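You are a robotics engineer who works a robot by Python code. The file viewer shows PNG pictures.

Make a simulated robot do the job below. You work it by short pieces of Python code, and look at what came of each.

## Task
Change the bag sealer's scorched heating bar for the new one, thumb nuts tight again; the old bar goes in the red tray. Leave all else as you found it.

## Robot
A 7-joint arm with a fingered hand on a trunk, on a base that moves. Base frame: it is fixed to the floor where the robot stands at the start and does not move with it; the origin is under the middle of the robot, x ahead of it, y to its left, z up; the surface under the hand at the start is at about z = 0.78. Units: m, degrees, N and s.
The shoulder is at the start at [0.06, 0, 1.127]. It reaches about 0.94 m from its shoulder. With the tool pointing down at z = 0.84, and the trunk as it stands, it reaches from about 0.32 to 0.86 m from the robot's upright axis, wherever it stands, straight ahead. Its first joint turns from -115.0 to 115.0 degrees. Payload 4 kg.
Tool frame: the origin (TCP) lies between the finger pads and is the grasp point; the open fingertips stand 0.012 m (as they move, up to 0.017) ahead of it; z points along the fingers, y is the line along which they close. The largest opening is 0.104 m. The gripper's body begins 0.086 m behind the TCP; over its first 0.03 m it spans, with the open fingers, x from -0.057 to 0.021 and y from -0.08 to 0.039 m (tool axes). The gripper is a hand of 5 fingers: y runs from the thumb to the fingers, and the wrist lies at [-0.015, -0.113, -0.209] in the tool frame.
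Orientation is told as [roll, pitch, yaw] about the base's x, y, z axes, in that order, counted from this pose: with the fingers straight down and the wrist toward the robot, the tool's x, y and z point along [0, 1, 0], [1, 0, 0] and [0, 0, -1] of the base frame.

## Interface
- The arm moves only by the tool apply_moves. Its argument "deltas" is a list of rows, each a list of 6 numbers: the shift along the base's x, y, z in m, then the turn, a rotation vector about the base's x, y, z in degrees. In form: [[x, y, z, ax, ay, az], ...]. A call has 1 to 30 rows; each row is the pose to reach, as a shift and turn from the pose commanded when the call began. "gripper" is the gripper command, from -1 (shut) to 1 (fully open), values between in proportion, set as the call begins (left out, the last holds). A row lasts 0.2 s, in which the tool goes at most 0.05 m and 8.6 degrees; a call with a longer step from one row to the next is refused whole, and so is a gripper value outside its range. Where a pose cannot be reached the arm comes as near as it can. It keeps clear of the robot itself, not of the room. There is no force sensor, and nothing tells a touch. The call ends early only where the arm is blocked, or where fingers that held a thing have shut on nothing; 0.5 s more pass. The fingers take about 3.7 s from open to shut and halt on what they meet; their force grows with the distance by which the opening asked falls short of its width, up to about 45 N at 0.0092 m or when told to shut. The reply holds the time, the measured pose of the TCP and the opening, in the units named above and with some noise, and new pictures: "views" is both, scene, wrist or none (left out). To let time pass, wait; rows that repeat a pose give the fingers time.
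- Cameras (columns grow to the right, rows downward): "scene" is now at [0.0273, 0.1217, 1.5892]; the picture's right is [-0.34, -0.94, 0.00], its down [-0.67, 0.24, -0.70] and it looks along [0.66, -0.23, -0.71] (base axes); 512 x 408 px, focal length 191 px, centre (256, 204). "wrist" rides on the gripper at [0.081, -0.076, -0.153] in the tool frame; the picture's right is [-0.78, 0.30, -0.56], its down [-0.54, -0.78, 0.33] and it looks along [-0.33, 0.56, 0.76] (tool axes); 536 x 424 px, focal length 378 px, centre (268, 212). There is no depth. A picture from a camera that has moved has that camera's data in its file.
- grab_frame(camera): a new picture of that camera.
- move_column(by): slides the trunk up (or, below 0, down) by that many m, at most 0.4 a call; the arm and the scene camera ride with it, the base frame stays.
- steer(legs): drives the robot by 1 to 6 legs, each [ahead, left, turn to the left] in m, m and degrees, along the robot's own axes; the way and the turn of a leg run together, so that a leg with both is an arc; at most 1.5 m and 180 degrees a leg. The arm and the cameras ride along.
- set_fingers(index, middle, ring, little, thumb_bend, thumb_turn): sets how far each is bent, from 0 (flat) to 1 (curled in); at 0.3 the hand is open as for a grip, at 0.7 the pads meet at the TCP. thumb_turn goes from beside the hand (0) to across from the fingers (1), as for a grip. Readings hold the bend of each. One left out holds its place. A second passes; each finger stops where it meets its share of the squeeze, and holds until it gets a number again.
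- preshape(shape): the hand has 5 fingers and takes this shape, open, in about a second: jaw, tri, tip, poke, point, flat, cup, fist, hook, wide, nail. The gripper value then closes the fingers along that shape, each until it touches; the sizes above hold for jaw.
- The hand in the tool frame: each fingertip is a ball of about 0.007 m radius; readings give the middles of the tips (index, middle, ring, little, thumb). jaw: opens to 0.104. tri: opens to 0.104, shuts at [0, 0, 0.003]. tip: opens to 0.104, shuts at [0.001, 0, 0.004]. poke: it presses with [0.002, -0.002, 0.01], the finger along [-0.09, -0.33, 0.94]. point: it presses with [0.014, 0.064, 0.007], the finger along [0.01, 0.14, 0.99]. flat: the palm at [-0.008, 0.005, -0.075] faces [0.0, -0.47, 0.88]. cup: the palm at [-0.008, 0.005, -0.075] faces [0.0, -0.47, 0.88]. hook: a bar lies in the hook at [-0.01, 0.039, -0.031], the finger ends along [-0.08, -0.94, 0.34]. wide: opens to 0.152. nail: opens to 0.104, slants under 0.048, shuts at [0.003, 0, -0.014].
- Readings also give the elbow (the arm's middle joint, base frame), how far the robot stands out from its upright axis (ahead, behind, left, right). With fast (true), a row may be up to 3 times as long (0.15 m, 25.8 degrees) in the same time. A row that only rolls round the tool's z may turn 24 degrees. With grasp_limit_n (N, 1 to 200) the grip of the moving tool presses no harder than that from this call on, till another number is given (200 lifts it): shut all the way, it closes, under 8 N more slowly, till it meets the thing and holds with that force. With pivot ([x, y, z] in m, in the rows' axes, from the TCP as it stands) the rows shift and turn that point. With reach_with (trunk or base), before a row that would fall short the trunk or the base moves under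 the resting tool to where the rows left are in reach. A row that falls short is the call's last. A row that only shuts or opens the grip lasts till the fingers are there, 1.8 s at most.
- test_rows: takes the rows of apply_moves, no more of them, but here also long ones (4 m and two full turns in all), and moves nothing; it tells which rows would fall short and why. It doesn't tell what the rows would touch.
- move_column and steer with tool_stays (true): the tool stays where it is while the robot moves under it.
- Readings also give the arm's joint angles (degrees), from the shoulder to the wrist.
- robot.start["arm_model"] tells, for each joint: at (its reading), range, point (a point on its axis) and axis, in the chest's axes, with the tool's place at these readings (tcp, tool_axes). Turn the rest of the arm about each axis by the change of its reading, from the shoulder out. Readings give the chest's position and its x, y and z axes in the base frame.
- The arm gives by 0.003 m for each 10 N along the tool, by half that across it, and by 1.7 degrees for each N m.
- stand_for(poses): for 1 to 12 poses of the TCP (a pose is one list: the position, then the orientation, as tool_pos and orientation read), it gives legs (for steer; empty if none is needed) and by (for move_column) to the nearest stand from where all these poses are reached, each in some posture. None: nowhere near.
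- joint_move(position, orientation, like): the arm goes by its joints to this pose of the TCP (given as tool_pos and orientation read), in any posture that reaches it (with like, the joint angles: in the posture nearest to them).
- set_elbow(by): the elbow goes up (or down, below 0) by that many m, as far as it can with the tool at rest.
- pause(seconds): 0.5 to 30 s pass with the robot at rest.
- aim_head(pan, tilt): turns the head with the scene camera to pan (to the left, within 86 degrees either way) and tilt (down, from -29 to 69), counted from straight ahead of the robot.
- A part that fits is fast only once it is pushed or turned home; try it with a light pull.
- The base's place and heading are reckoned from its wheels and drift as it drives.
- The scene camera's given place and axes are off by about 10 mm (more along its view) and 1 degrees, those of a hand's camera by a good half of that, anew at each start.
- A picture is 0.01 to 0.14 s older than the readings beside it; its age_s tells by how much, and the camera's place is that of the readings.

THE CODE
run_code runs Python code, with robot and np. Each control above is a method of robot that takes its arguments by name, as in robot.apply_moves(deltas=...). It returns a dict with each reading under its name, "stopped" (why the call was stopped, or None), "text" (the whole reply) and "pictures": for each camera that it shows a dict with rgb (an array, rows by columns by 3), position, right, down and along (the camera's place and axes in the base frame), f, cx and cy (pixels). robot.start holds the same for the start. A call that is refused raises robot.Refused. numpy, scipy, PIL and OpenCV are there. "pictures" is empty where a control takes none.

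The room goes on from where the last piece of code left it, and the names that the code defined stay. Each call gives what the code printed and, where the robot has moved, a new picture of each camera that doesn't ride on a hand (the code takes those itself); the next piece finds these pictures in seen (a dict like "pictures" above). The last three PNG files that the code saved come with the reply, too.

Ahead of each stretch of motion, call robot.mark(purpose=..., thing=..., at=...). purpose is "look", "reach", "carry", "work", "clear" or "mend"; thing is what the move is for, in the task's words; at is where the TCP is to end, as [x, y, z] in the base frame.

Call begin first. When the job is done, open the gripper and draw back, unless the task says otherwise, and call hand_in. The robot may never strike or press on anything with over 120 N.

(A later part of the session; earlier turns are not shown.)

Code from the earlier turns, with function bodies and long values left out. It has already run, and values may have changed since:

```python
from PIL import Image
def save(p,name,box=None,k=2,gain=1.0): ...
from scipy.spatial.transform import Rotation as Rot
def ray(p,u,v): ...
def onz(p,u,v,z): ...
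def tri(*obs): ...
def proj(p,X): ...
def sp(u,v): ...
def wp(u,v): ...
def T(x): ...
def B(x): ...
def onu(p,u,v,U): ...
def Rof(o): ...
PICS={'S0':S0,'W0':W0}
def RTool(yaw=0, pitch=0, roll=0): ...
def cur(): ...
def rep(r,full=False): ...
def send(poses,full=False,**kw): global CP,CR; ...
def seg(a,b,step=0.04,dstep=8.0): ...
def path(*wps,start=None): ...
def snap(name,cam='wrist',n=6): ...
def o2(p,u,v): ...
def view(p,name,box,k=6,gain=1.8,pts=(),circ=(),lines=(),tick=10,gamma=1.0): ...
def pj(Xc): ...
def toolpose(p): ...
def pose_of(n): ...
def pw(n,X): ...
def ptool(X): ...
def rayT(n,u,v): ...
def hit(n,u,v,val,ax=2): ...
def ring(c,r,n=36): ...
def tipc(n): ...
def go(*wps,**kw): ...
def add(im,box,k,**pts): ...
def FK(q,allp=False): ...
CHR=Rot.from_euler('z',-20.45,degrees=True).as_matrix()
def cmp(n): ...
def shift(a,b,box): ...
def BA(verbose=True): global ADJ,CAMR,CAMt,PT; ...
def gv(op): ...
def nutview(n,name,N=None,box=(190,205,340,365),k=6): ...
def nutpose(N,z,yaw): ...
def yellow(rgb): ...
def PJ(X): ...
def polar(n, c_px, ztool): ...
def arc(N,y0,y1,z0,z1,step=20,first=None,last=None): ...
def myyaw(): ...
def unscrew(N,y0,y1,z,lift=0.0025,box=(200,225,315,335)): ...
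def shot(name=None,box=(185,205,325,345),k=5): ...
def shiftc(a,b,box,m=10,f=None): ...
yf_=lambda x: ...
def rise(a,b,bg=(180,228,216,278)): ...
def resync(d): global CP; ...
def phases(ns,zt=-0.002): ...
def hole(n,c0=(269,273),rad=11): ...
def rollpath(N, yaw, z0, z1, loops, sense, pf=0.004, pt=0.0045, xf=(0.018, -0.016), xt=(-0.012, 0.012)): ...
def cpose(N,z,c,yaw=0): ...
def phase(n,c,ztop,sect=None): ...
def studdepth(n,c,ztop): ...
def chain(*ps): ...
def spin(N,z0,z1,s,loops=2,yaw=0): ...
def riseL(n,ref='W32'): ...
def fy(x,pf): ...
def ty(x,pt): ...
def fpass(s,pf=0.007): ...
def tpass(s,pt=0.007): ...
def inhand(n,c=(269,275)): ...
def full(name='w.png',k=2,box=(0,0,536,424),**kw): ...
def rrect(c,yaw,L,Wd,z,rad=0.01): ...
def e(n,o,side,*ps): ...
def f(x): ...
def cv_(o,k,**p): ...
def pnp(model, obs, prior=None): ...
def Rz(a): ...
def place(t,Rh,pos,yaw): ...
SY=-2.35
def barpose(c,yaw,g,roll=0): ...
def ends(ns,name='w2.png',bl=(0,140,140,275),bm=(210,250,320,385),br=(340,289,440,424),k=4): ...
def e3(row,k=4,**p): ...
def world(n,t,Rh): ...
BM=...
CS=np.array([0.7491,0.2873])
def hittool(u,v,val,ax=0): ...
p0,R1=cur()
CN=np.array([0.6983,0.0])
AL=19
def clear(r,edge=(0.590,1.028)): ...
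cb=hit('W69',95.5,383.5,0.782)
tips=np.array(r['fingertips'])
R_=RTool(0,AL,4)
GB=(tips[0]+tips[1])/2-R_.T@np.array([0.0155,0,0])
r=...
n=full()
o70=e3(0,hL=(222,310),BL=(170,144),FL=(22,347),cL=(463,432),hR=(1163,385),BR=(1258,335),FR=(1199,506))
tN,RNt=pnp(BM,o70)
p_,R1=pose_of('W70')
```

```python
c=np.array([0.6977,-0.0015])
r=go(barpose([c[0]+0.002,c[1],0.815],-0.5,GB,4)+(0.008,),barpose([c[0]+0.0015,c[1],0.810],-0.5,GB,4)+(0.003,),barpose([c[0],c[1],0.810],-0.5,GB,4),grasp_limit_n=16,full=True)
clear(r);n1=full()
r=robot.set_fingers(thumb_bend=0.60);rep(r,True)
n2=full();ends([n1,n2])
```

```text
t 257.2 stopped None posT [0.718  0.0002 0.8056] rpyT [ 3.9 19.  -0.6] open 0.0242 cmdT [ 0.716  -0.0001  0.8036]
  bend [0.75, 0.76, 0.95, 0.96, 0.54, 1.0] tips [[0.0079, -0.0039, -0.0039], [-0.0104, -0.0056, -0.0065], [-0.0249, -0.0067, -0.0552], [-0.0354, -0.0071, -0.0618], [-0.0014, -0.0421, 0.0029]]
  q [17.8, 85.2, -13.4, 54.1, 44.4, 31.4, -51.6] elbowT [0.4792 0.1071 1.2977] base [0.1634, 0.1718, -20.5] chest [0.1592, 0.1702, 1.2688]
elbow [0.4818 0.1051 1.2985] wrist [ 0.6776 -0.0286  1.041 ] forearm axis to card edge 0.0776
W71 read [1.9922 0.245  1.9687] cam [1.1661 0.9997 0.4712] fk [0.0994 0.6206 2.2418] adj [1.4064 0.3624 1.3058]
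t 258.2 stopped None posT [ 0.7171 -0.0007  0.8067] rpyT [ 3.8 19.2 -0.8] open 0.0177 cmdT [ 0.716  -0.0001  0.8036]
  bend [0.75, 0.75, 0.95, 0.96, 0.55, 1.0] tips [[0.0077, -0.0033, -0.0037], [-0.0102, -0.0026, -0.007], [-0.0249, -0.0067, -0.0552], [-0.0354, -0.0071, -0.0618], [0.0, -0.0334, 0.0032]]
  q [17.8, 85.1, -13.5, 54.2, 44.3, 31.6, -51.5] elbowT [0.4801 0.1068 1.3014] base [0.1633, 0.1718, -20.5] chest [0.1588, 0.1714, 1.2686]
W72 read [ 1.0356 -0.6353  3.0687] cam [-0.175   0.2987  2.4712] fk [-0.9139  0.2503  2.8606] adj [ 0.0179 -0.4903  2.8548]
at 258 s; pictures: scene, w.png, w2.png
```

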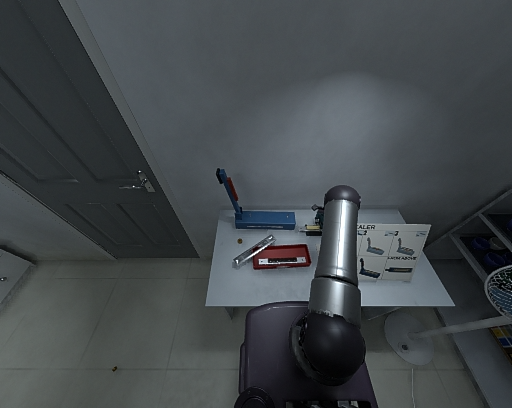

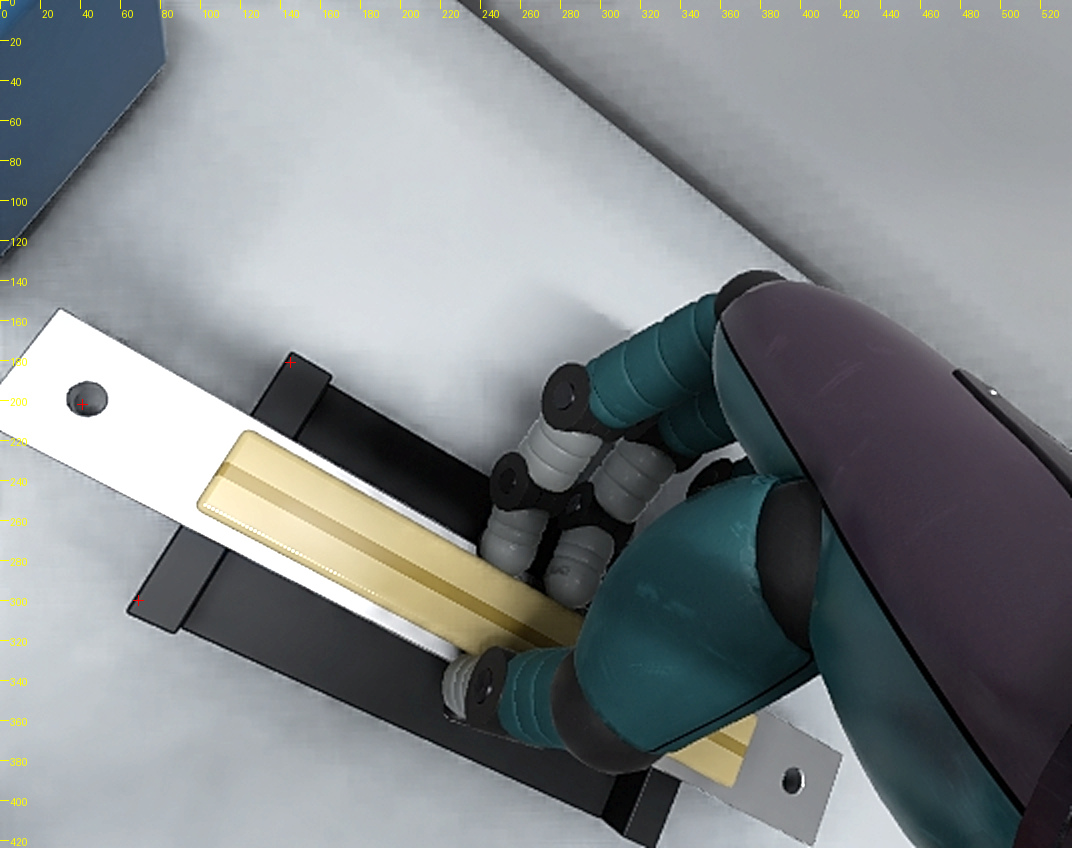

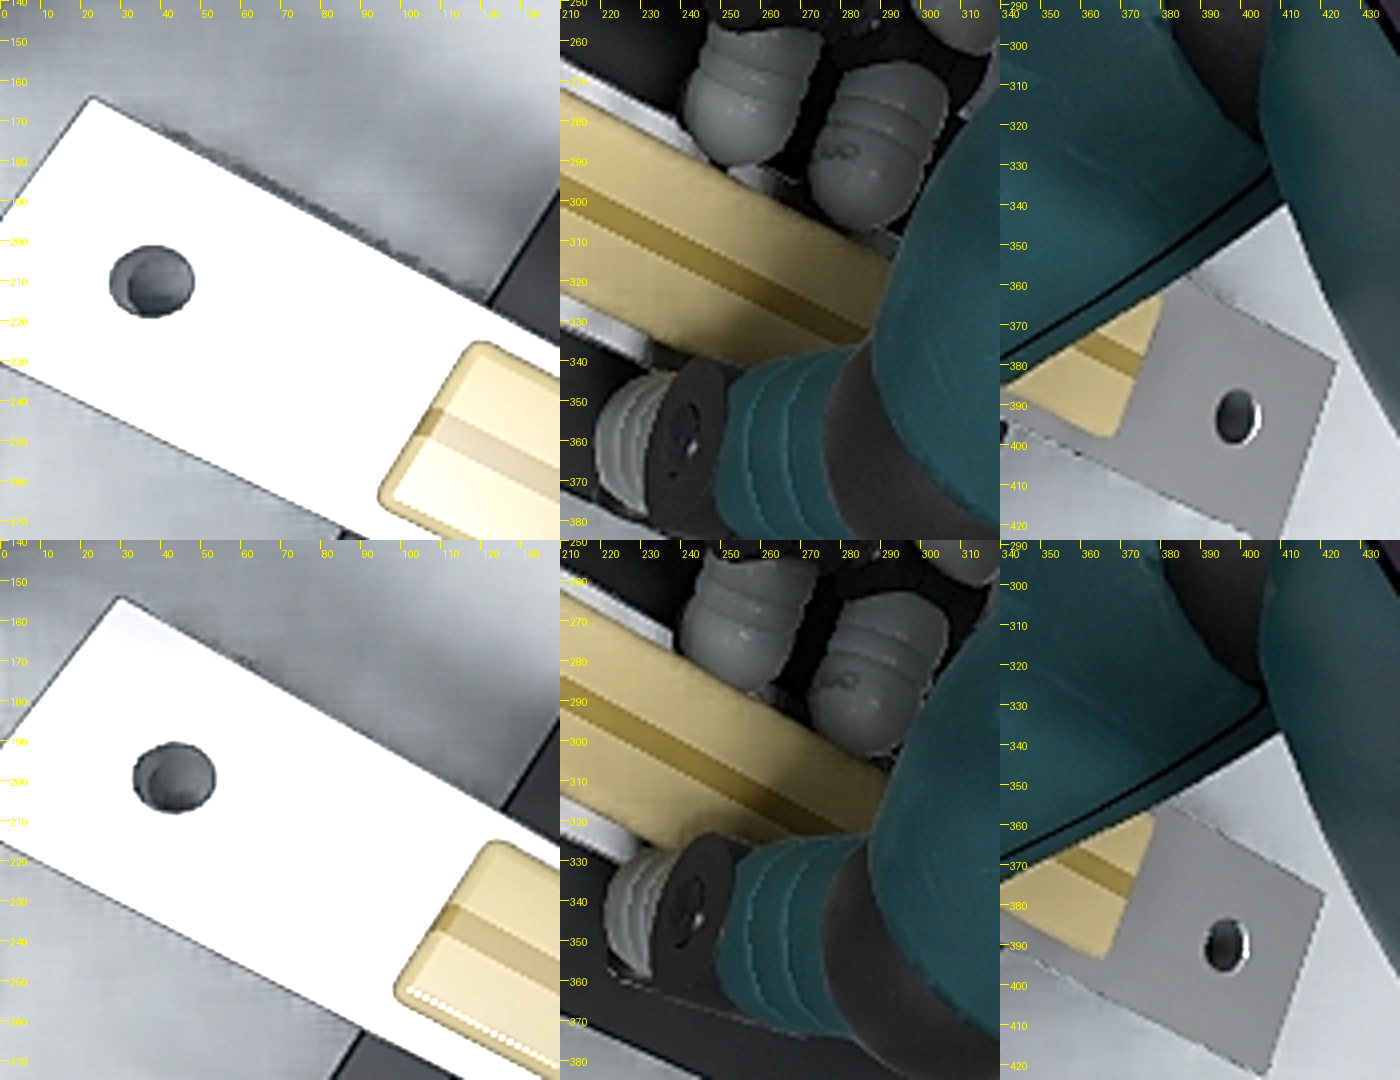

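```python
o72=e3(1,hL=(174,778),BL=(121,595),cL=(446,918),cR=(1135,888),hR=(1227,945),BR=(1326,892),FR=(1268,1078))
t_,R2=pnp(BM,o72);world('W72',t_,R2);print([R2.T@(np.array(t)-t_) for t in np.array(r['fingertips'])[[0,1,4]]])
robot.mark(purpose='carry',thing='new heating bar',at=list(B([CS[0]+0.018,CS[1],0.863])))
p0,R1=cur()
r=go((p0+[0.001,0,0.008],R1,0.004),(p0+[0.003,0,0.03],R1,0.008),full=True)
n3=full();ends([n2,n3])
```

```text
pose(ahead,left,up mm | r p y) [-15.9  -1.3  -9. ] [ -3.69 -17.69   0.71] sd [0.1 0.1 0.2] [0.16 0.48 0.05] cost 4.1
 world [ 0.698  -0.001   0.8032] [ 0.1433  1.4619 -1.3026] holes [array([0.7004, 0.104 , 0.8034]), array([ 0.6956, -0.1059,  0.8029])]
[array([0.016 , 0.0083, 0.0088]), array([ 0.0174, -0.0098,  0.0106]), array([-0.0149,  0.0008,  0.0109])]
t 259.9 stopped None posT [0.7199 0.0003 0.8347] rpyT [ 3.8 19.2 -0.7] open 0.017 cmdT [ 0.719  -0.0001  0.8336]
  bend [0.74, 0.74, 0.95, 0.96, 0.55, 1.0] tips [[0.0095, -0.0014, -0.0025], [-0.0105, -0.0012, -0.0053], [-0.0249, -0.0067, -0.0552], [-0.0354, -0.0071, -0.0618], [0.0012, -0.03, 0.004]]
  q [17.3, 81.3, -13.8, 56.9, 43.6, 32.6, -50.9] elbowT [0.4807 0.108  1.3204] base [0.1634, 0.1718, -20.5] chest [0.1595, 0.1705, 1.2689]
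W73 read [0.8547 0.3908 1.0687] cam [-0.0654  1.1113  0.1712] fk [-0.6945  0.7878  0.987 ] adj [0.0879 0.4733 0.6982]
at 260 s; pictures: scene, w.png, w2.png
```

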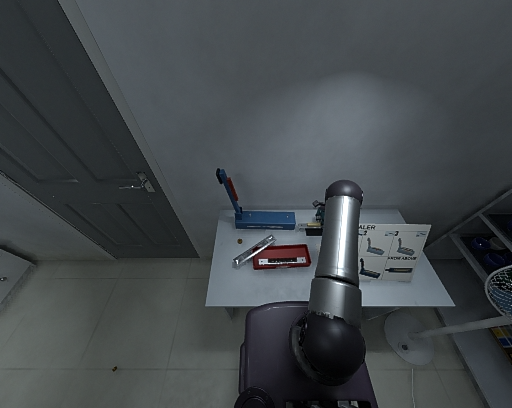

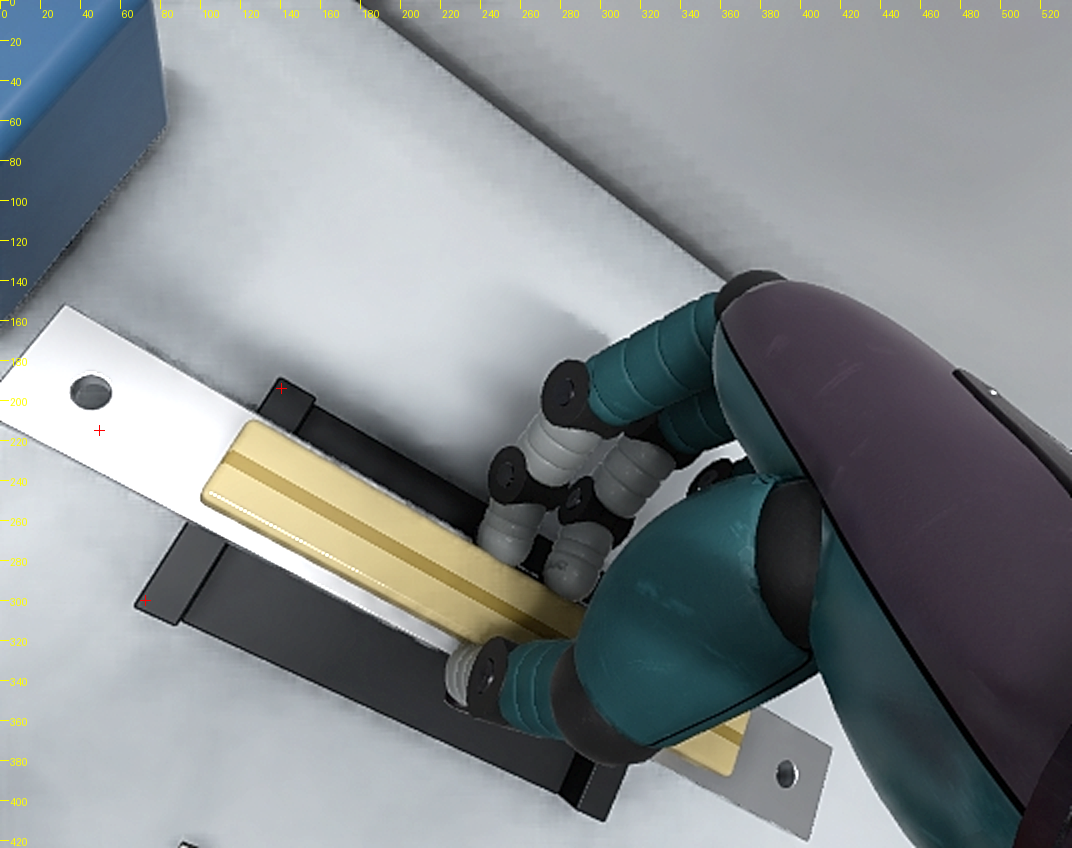

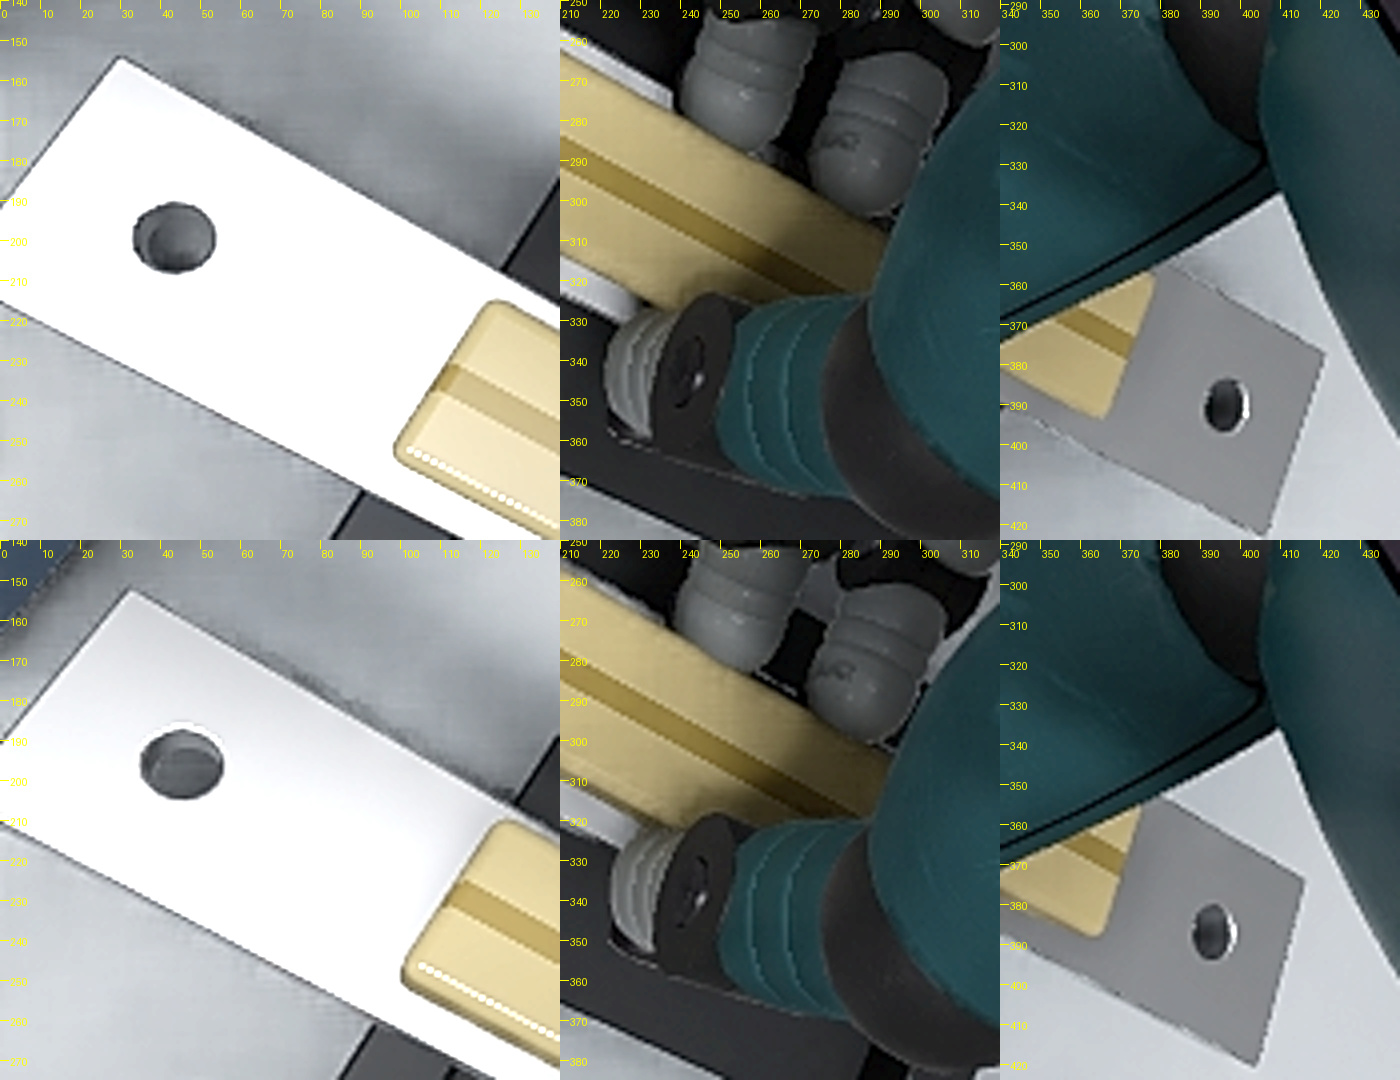

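```python
o73=e3(1,hL=(182,764),BL=(132,588),cL=(457,895),cR=(1122,871),hR=(1215,932),BR=(1306,879),FR=(1257,1068))
tB,RBt=pnp(BM,o73);world('W73',tB,RBt);print([RBt.T@(np.array(t)-tB) for t in np.array(r['fingertips'])[[0,1,4]]])
p0,R1=cur()
r=go((p0+[0.003,0,0.03],R1,0.015),place(tB,RBt,[0.71,0.005,0.90],-1.5)+(0.022,),place(tB,RBt,[0.715,0.03,0.918],-1.7)+(0.03,),place(tB,RBt,[0.746,0.25,0.918],SY)+(0.035,),place(tB,RBt,[CS[0],CS[1]-0.006,0.912],SY)+(0.02,),place(tB,RBt,[CS[0],CS[1],0.905],SY),place(tB,RBt,[CS[0],CS[1],0.899],SY)+(0.004,),full=True)
n=full();ends([n3,n])
```

```text
pose(ahead,left,up mm | r p y) [-14.   -0.9 -10.9] [ -3.32 -13.83   0.16] sd [0.1 0.1 0.2] [0.16 0.49 0.06] cost 8.4
 world [0.7023 0.0004 0.8286] [ 0.3592  5.3261 -1.4794] holes [array([0.705 , 0.1054, 0.8292]), array([ 0.6995, -0.1045,  0.8279])]
[array([0.0155, 0.0098, 0.0106]), array([ 0.0163, -0.0103,  0.0121]), array([-0.0138,  0.0016,  0.0107])]
t 264.8 stopped None posT [0.7651 0.2867 0.9051] rpyT [ 3.  13.9 -1.5] open 0.0169 cmdT [0.7654 0.2871 0.9063]
  bend [0.74, 0.74, 0.95, 0.96, 0.55, 1.0] tips [[0.0095, -0.0014, -0.0025], [-0.0105, -0.0012, -0.0053], [-0.0249, -0.0067, -0.0552], [-0.0354, -0.0071, -0.0618], [0.0012, -0.03, 0.004]]
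  q [-18.0, 70.1, -21.7, 70.8, 47.1, 22.9, -24.1] elbowT [0.463  0.3137 1.3867] base [0.1634, 0.1718, -20.5] chest [0.1602, 0.1716, 1.2692]
W74 read [-0.2682 -0.4422 -1.2022] cam [-0.9442  1.6255 -0.4041] fk [-0.9655 -0.4699  1.7477] adj [-0.52    0.1811 -0.6099]
at 265 s; pictures: scene, w.png, w2.png
```

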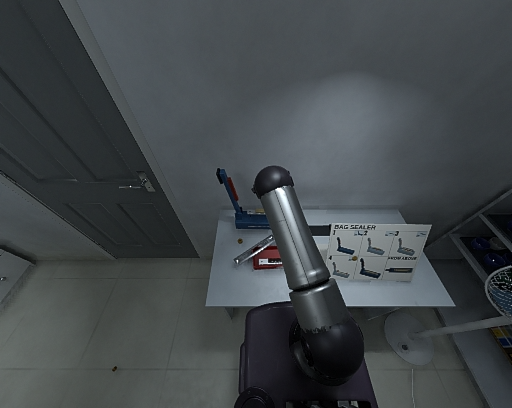

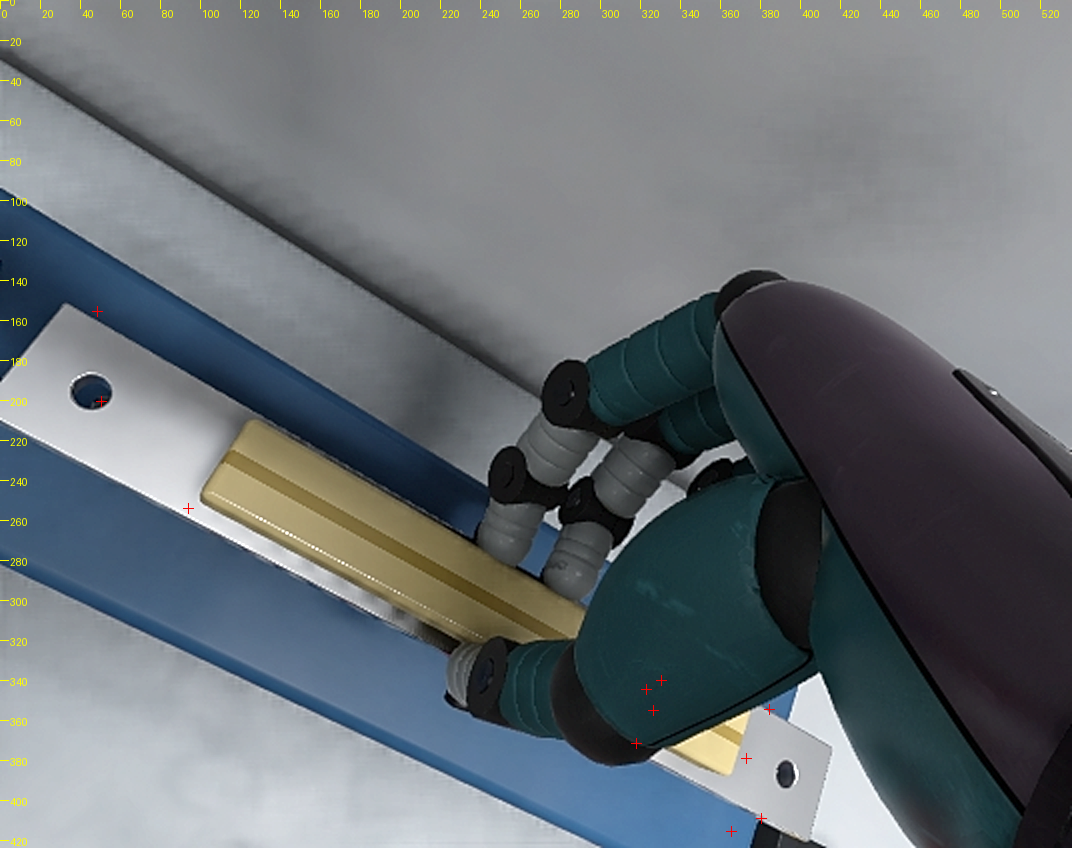

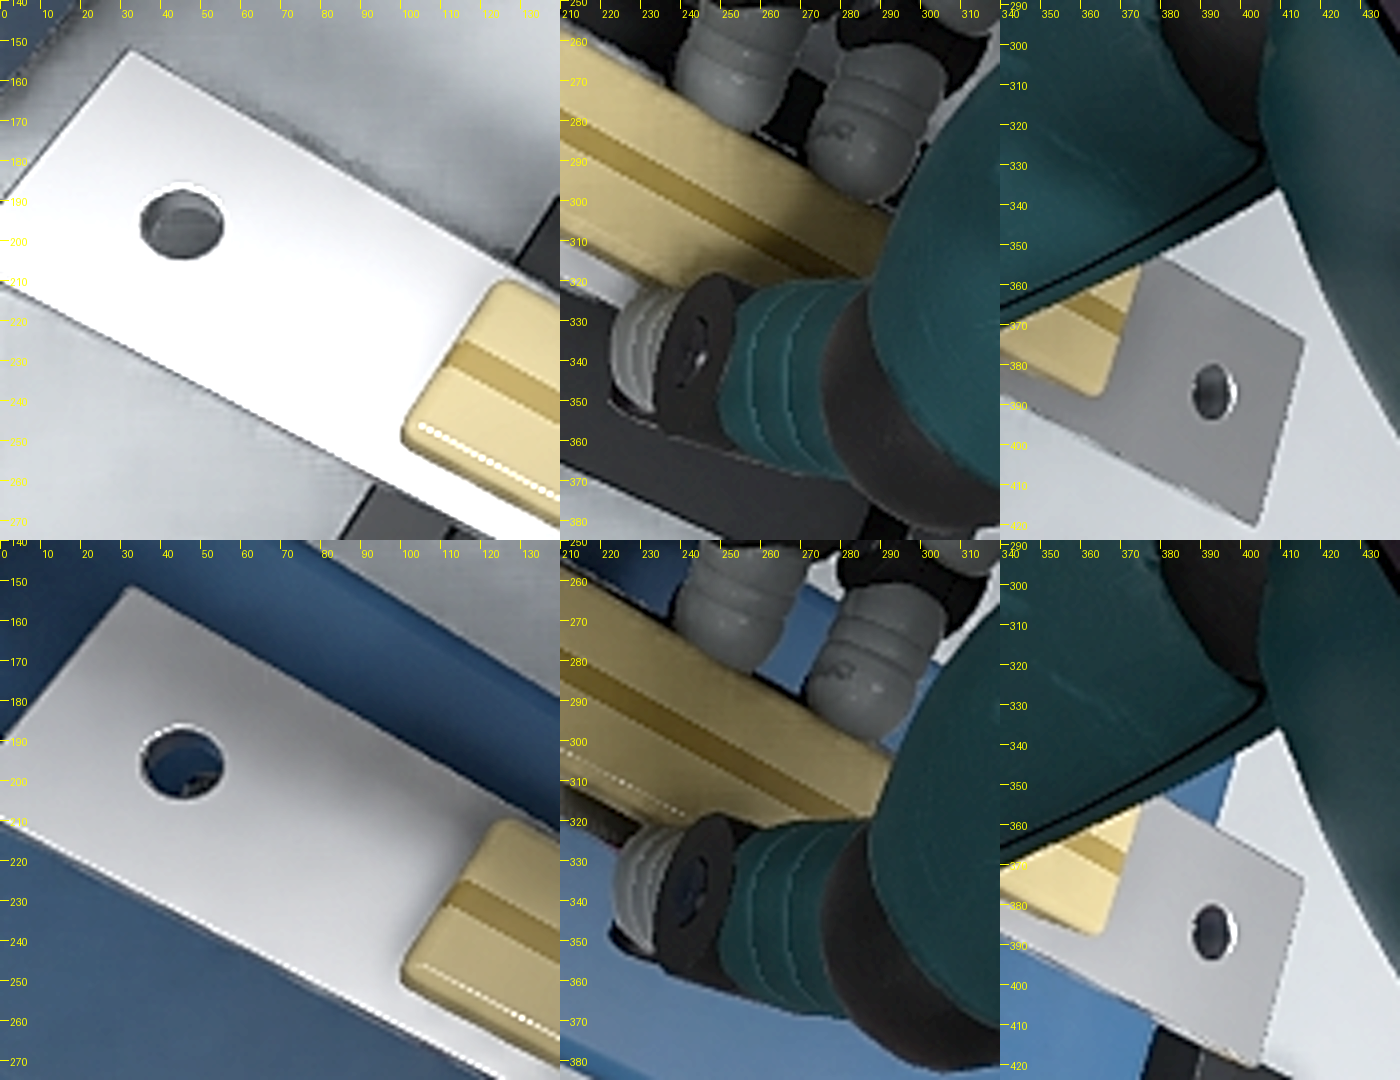

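```python
ims=[view(PICS[k],None,(28,180,68,220),14,2.6,gamma=0.75,tick=5) for k in('W65','W74')]
Image.fromarray(np.hstack(ims)).save('w.png')
world('W74',tB,RBt)
for nm,h,s,z in[('W65',(42.5,199),(47,204),0.900),('W74',(45.5,196),(52,205.5),0.8985)]:
    print(nm,hit(nm,*h,z),hit(nm,*s,0.881))
# sealer's long edges as a check of the heading
def edgepts(n,cols,y0,y1,z,sign):
    a=PICS[n]['rgb'].astype(float);b=(a[...,2]-a[...,0])/(a[...,2]+a[...,0]+10);out=[]
    for x,ya,yb in zip(cols,y0,y1):
        c=b[ya:yb,x-1:x+2].mean(1);g=np.diff(c)*sign;i=g.argmax();w_=np.clip(g[max(i-2,0):i+3],0,None);y=ya+1+(np.arange(max(i-2,0),max(i-2,0)+len(w_))*w_).sum()/w_.sum();out.append(hit(n,x+0.5,y,z))
    return np.array(out)
for nm in('W64','W65','W74'):
    for cols,ys,sg in[((10,60,110,160,210),(100,132,165,197,228),1),((10,80,150,220,280),(288,322,355,390,412),-1)]:
        P=edgepts(nm,cols,[max(y-45,0) if sg>0 else y-20 for y in ys],[min(y+12,424) for y in ys],0.848,sg);k=np.polyfit(P[:,1],P[:,0],1)
        print(nm,-np.degrees(np.arctan(k[0])).round(2),np.polyval(k,0.34).round(4),((P[:,0]-np.polyval(k,P[:,1]))*1e3).round(2))
```

```text
world [0.7486 0.2874 0.8984] [-0.3265  0.0359 -2.1021] holes [array([0.7524, 0.3923, 0.8978]), array([0.7447, 0.1824, 0.899 ])]
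W65 [0.7524 0.3926 0.9   ] [0.7537 0.3922 0.881 ]
W74 [0.7525 0.3922 0.8985] [0.7524 0.3907 0.881 ]
W64 -2.47 0.7928 [-0.01  0.03 -0.01 -0.02  0.02]
W64 -2.6 0.7091 [ 0.31 -0.26 -0.19 -0.    0.14]
W65 -2.3 0.7931 [-0.01  0.01  0.01 -0.01  0.  ]
W65 -2.22 0.7088 [ 0.02  0.01 -0.05  0.01  0.02]
W74 -2.34 0.7928 [-0.01  0.01  0.    0.02 -0.02]
W74 -2.29 0.709 [ 0.03 -0.03 -0.04  0.06 -0.02]
at 265 s; pictures: w.png
```

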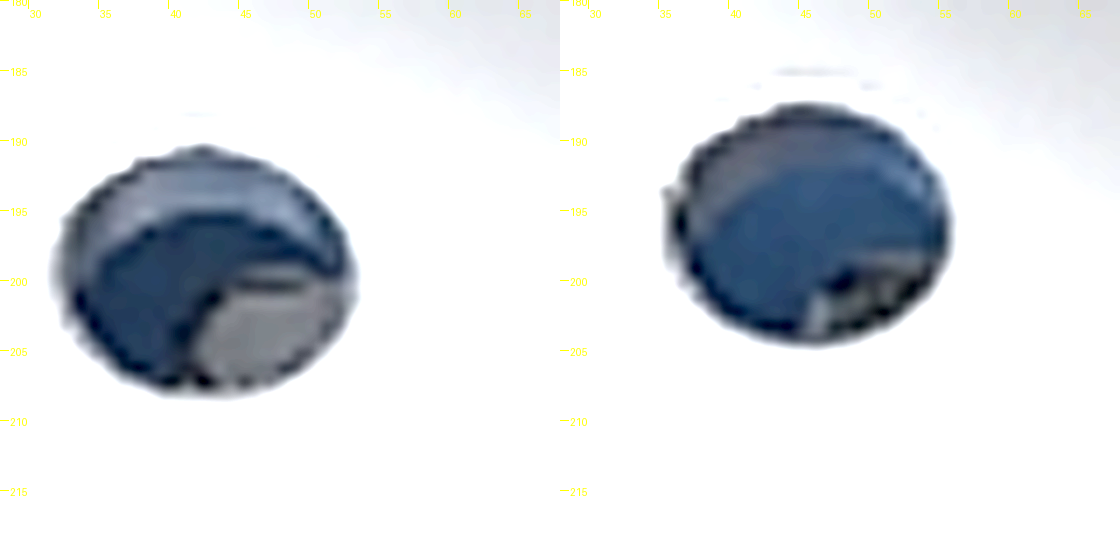

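```python
CB=np.array([CS[0]+0.0001,CS[1]-0.0015]);YB=SY-0.2
r=go(place(tB,RBt,np.r_[CB,0.8915],YB)+(0.003,),full=True)
n=full();world(n,tB,RBt)
ims=[view(PICS[k],None,(28,180,68,220),14,2.6,gamma=0.75,tick=5) for k in('W74',n)]
Image.fromarray(np.hstack(ims)).save('w2.png')
def edges(nm):
    for cols,ys,sg in[((10,60,110,160,210),(100,132,165,197,228),1),((10,80,150,220,280),(288,322,355,390,412),-1)]:
        P=edgepts(nm,cols,[max(y-45,0) if sg>0 else y-20 for y in ys],[min(y+12,424) for y in ys],0.848,sg);k=np.polyfit(P[:,1],P[:,0],1)
        print(nm,-np.degrees(np.arctan(k[0])).round(2),np.polyval(k,0.34).round(4),((P[:,0]-np.polyval(k,P[:,1]))*1e3).round(2))
edges(n)
```

```text
t 265.7 stopped None posT [0.766  0.2865 0.899 ] rpyT [ 2.9 13.9 -2. ] open 0.0169 cmdT [0.7655 0.2856 0.8988]
  bend [0.74, 0.74, 0.95, 0.96, 0.55, 1.0] tips [[0.0095, -0.0014, -0.0025], [-0.0105, -0.0012, -0.0053], [-0.0249, -0.0067, -0.0552], [-0.0354, -0.0071, -0.0618], [0.0012, -0.03, 0.004]]
  q [-17.8, 71.0, -21.5, 70.4, 47.2, 22.4, -23.9] elbowT [0.468  0.3138 1.3814] base [0.1634, 0.1718, -20.5] chest [0.1603, 0.1715, 1.2692]
W75 read [0.5554 0.9183 0.1978] cam [0.1979 0.4158 0.3959] fk [-1.5752 -0.2699  1.6801] adj [0.2425 0.0698 0.5276]
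 world [0.7494 0.2858 0.892 ] [-0.3922  0.0485 -2.6056] holes [array([0.7542, 0.3907, 0.8913]), array([0.7447, 0.1809, 0.8928])]
W75 -2.35 0.7934 [-0.03 -0.    0.06 -0.01 -0.02]
W75 -2.28 0.7096 [ 0.    0.02 -0.02 -0.01  0.02]
at 266 s; pictures: scene, w.png, w2.png
```

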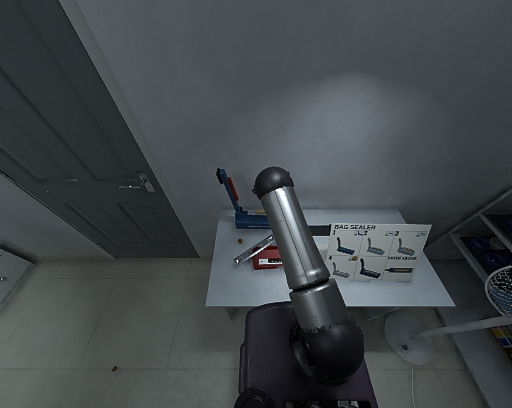

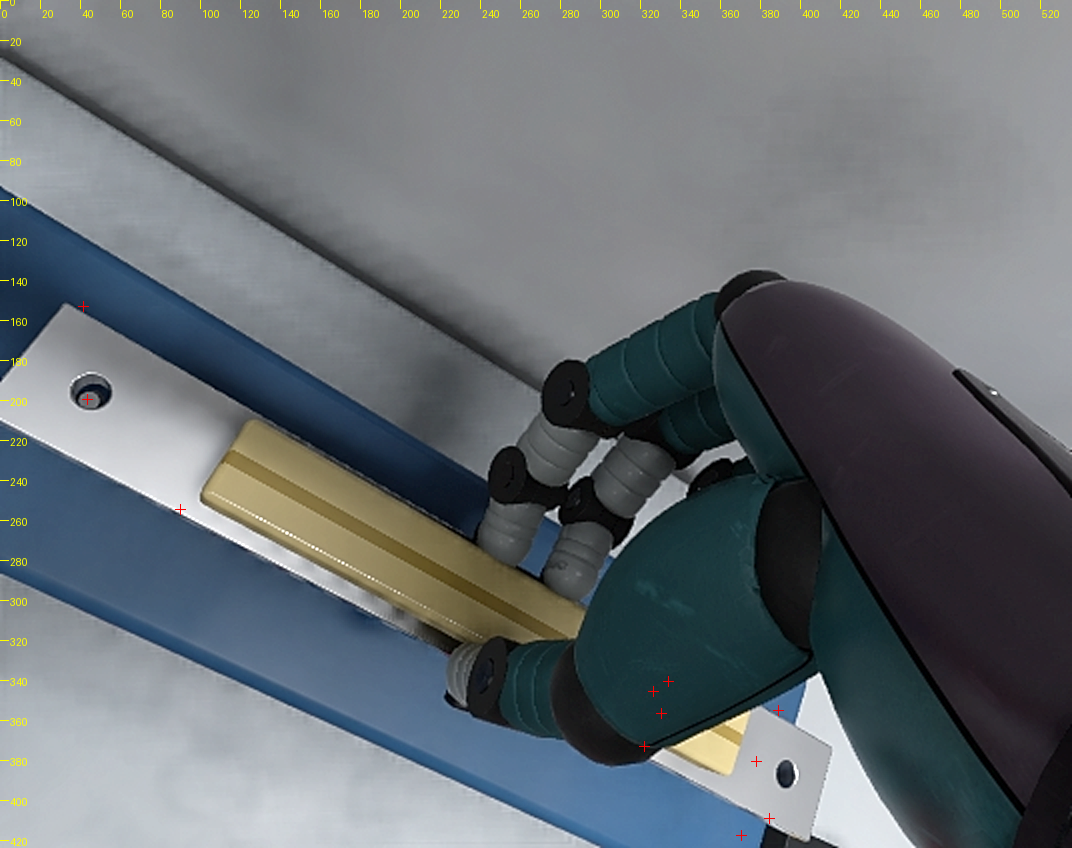

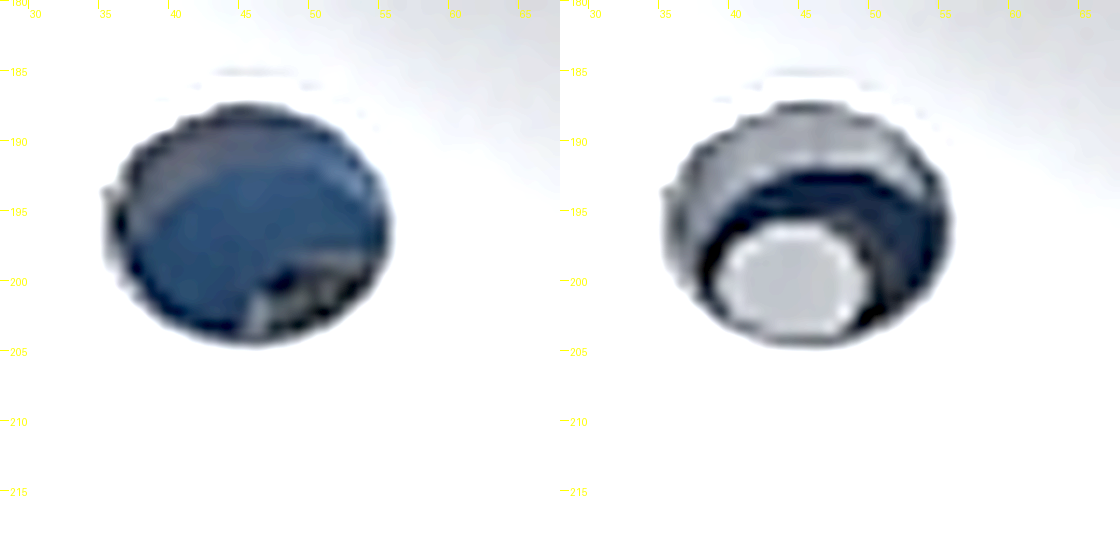

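```python
CB=CB+[-0.0001,0.0006];YB+=0.15
r=go(place(tB,RBt,np.r_[CB,0.890],YB),place(tB,RBt,np.r_[CB,0.882],YB)+(0.002,),full=True)
n2=full();world(n2,tB,RBt);ends([n,n2])
```

```text
t 267.0 stopped None posT [0.765  0.2862 0.89  ] rpyT [ 2.9 13.9 -2. ] open 0.0169 cmdT [0.7654 0.2862 0.8893]
  bend [0.74, 0.74, 0.95, 0.96, 0.55, 1.0] tips [[0.0095, -0.0014, -0.0025], [-0.0105, -0.0012, -0.0053], [-0.0249, -0.0067, -0.0552], [-0.0354, -0.0071, -0.0618], [0.0012, -0.03, 0.004]]
  q [-17.6, 72.1, -21.0, 69.7, 47.3, 21.8, -23.9] elbowT [0.4661 0.3162 1.3759] base [0.1634, 0.1718, -20.5] chest [0.1603, 0.1715, 1.2692]
W76 read [-0.4131 -0.0065  0.6978] cam [-1.0246  1.9718  0.0959] fk [-1.314   0.7574  2.3723] adj [-1.0135  0.3074  0.6295]
 world [0.7481 0.2867 0.8827] [-0.4179  0.0934 -2.6001] holes [array([0.7528, 0.3916, 0.8819]), array([0.7433, 0.1818, 0.8834])]
at 267 s; pictures: scene, w.png, w2.png
```

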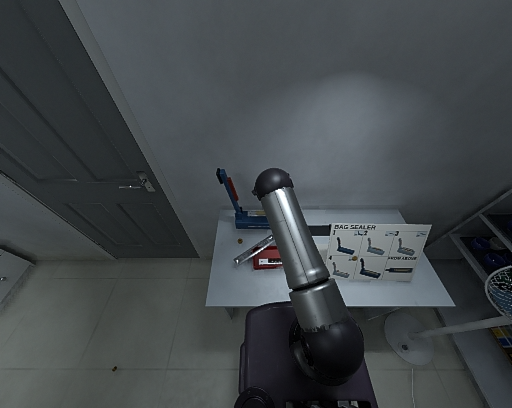

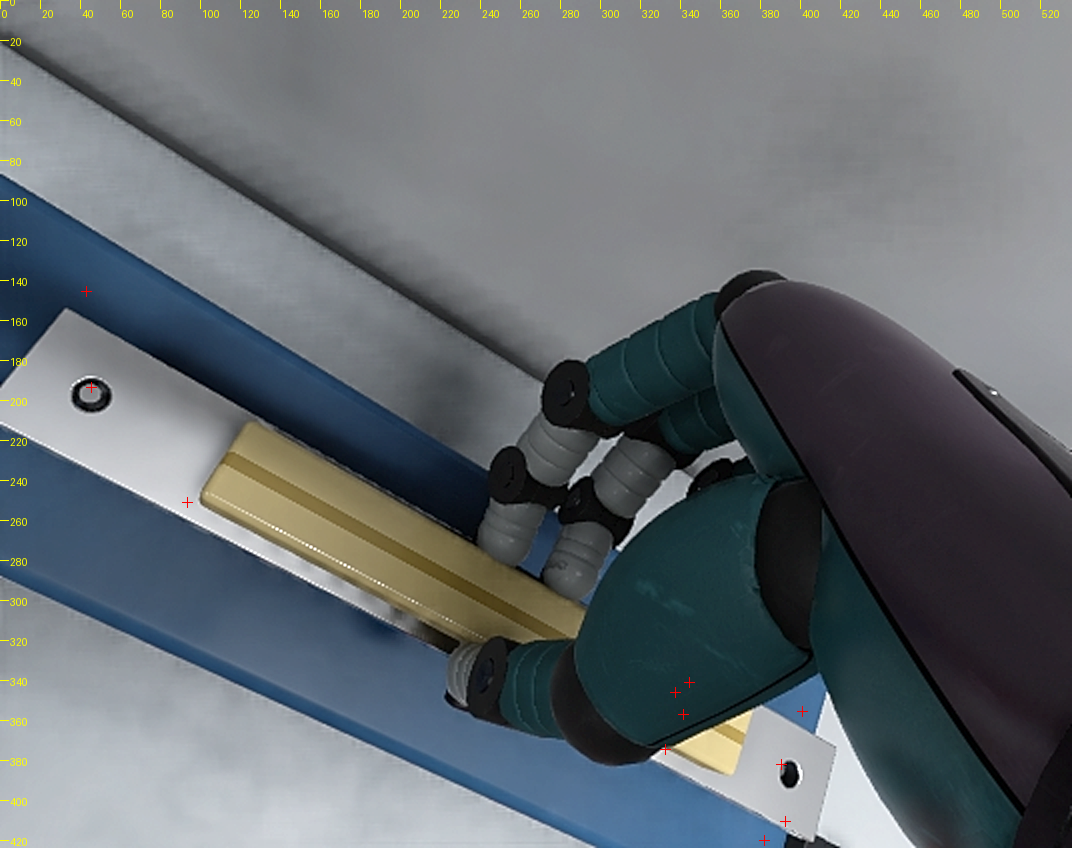

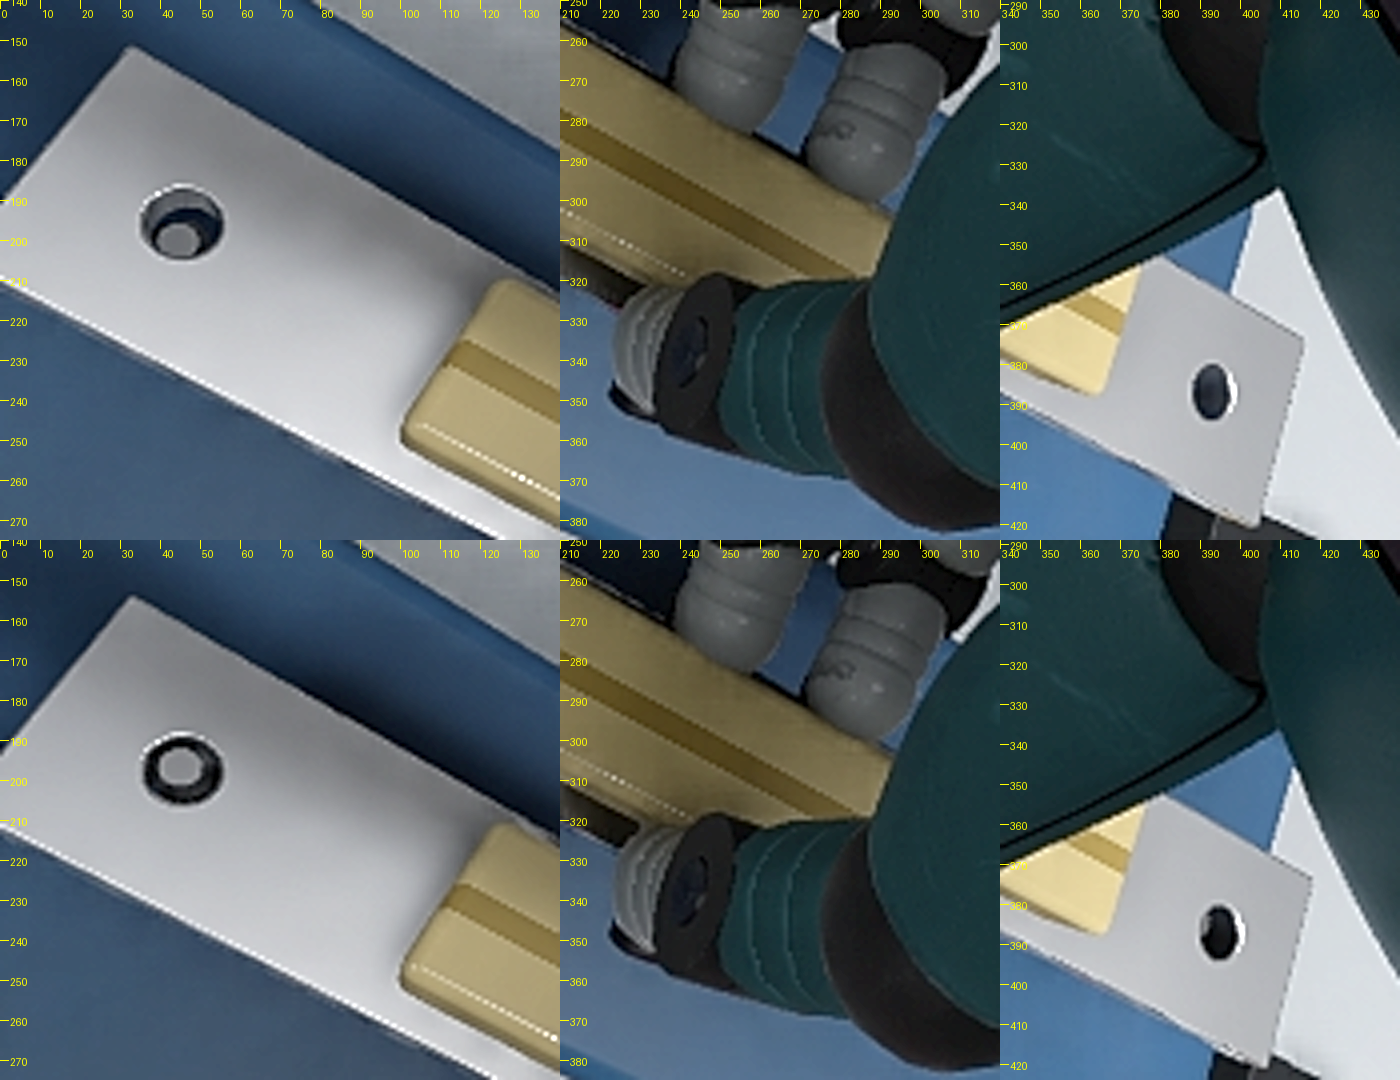

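```python
CB=CB+[0.0004,0];YB+=0.2
r=go(place(tB,RBt,np.r_[CB,0.874],YB)+(0.002,),full=True)
n3=full();world(n3,tB,RBt);ends([n2,n3])
```

```text
t 268.5 stopped None posT [0.7664 0.2878 0.8811] rpyT [ 3.4 13.9 -1.5] open 0.0169 cmdT [0.7658 0.2863 0.8813]
  bend [0.74, 0.74, 0.95, 0.96, 0.55, 1.0] tips [[0.0095, -0.0014, -0.0025], [-0.0105, -0.0012, -0.0053], [-0.0249, -0.0067, -0.0552], [-0.0354, -0.0071, -0.0618], [0.0012, -0.03, 0.004]]
  q [-16.7, 73.2, -19.9, 68.8, 47.4, 21.2, -24.8] elbowT [0.4719 0.3077 1.3712] base [0.1634, 0.1718, -20.5] chest [0.1602, 0.1715, 1.2692]
W77 read [ 0.6297  1.5263 -0.2022] cam [-0.9657  1.4703 -0.9041] fk [-0.78    0.4835  1.3004] adj [-0.2981  1.5096 -0.5839]
 world [0.7492 0.2879 0.8734] [ 0.0023  0.0911 -2.1908] holes [array([0.7532, 0.3928, 0.8734]), array([0.7452, 0.183 , 0.8734])]
at 269 s; pictures: scene, w.png, w2.png
```

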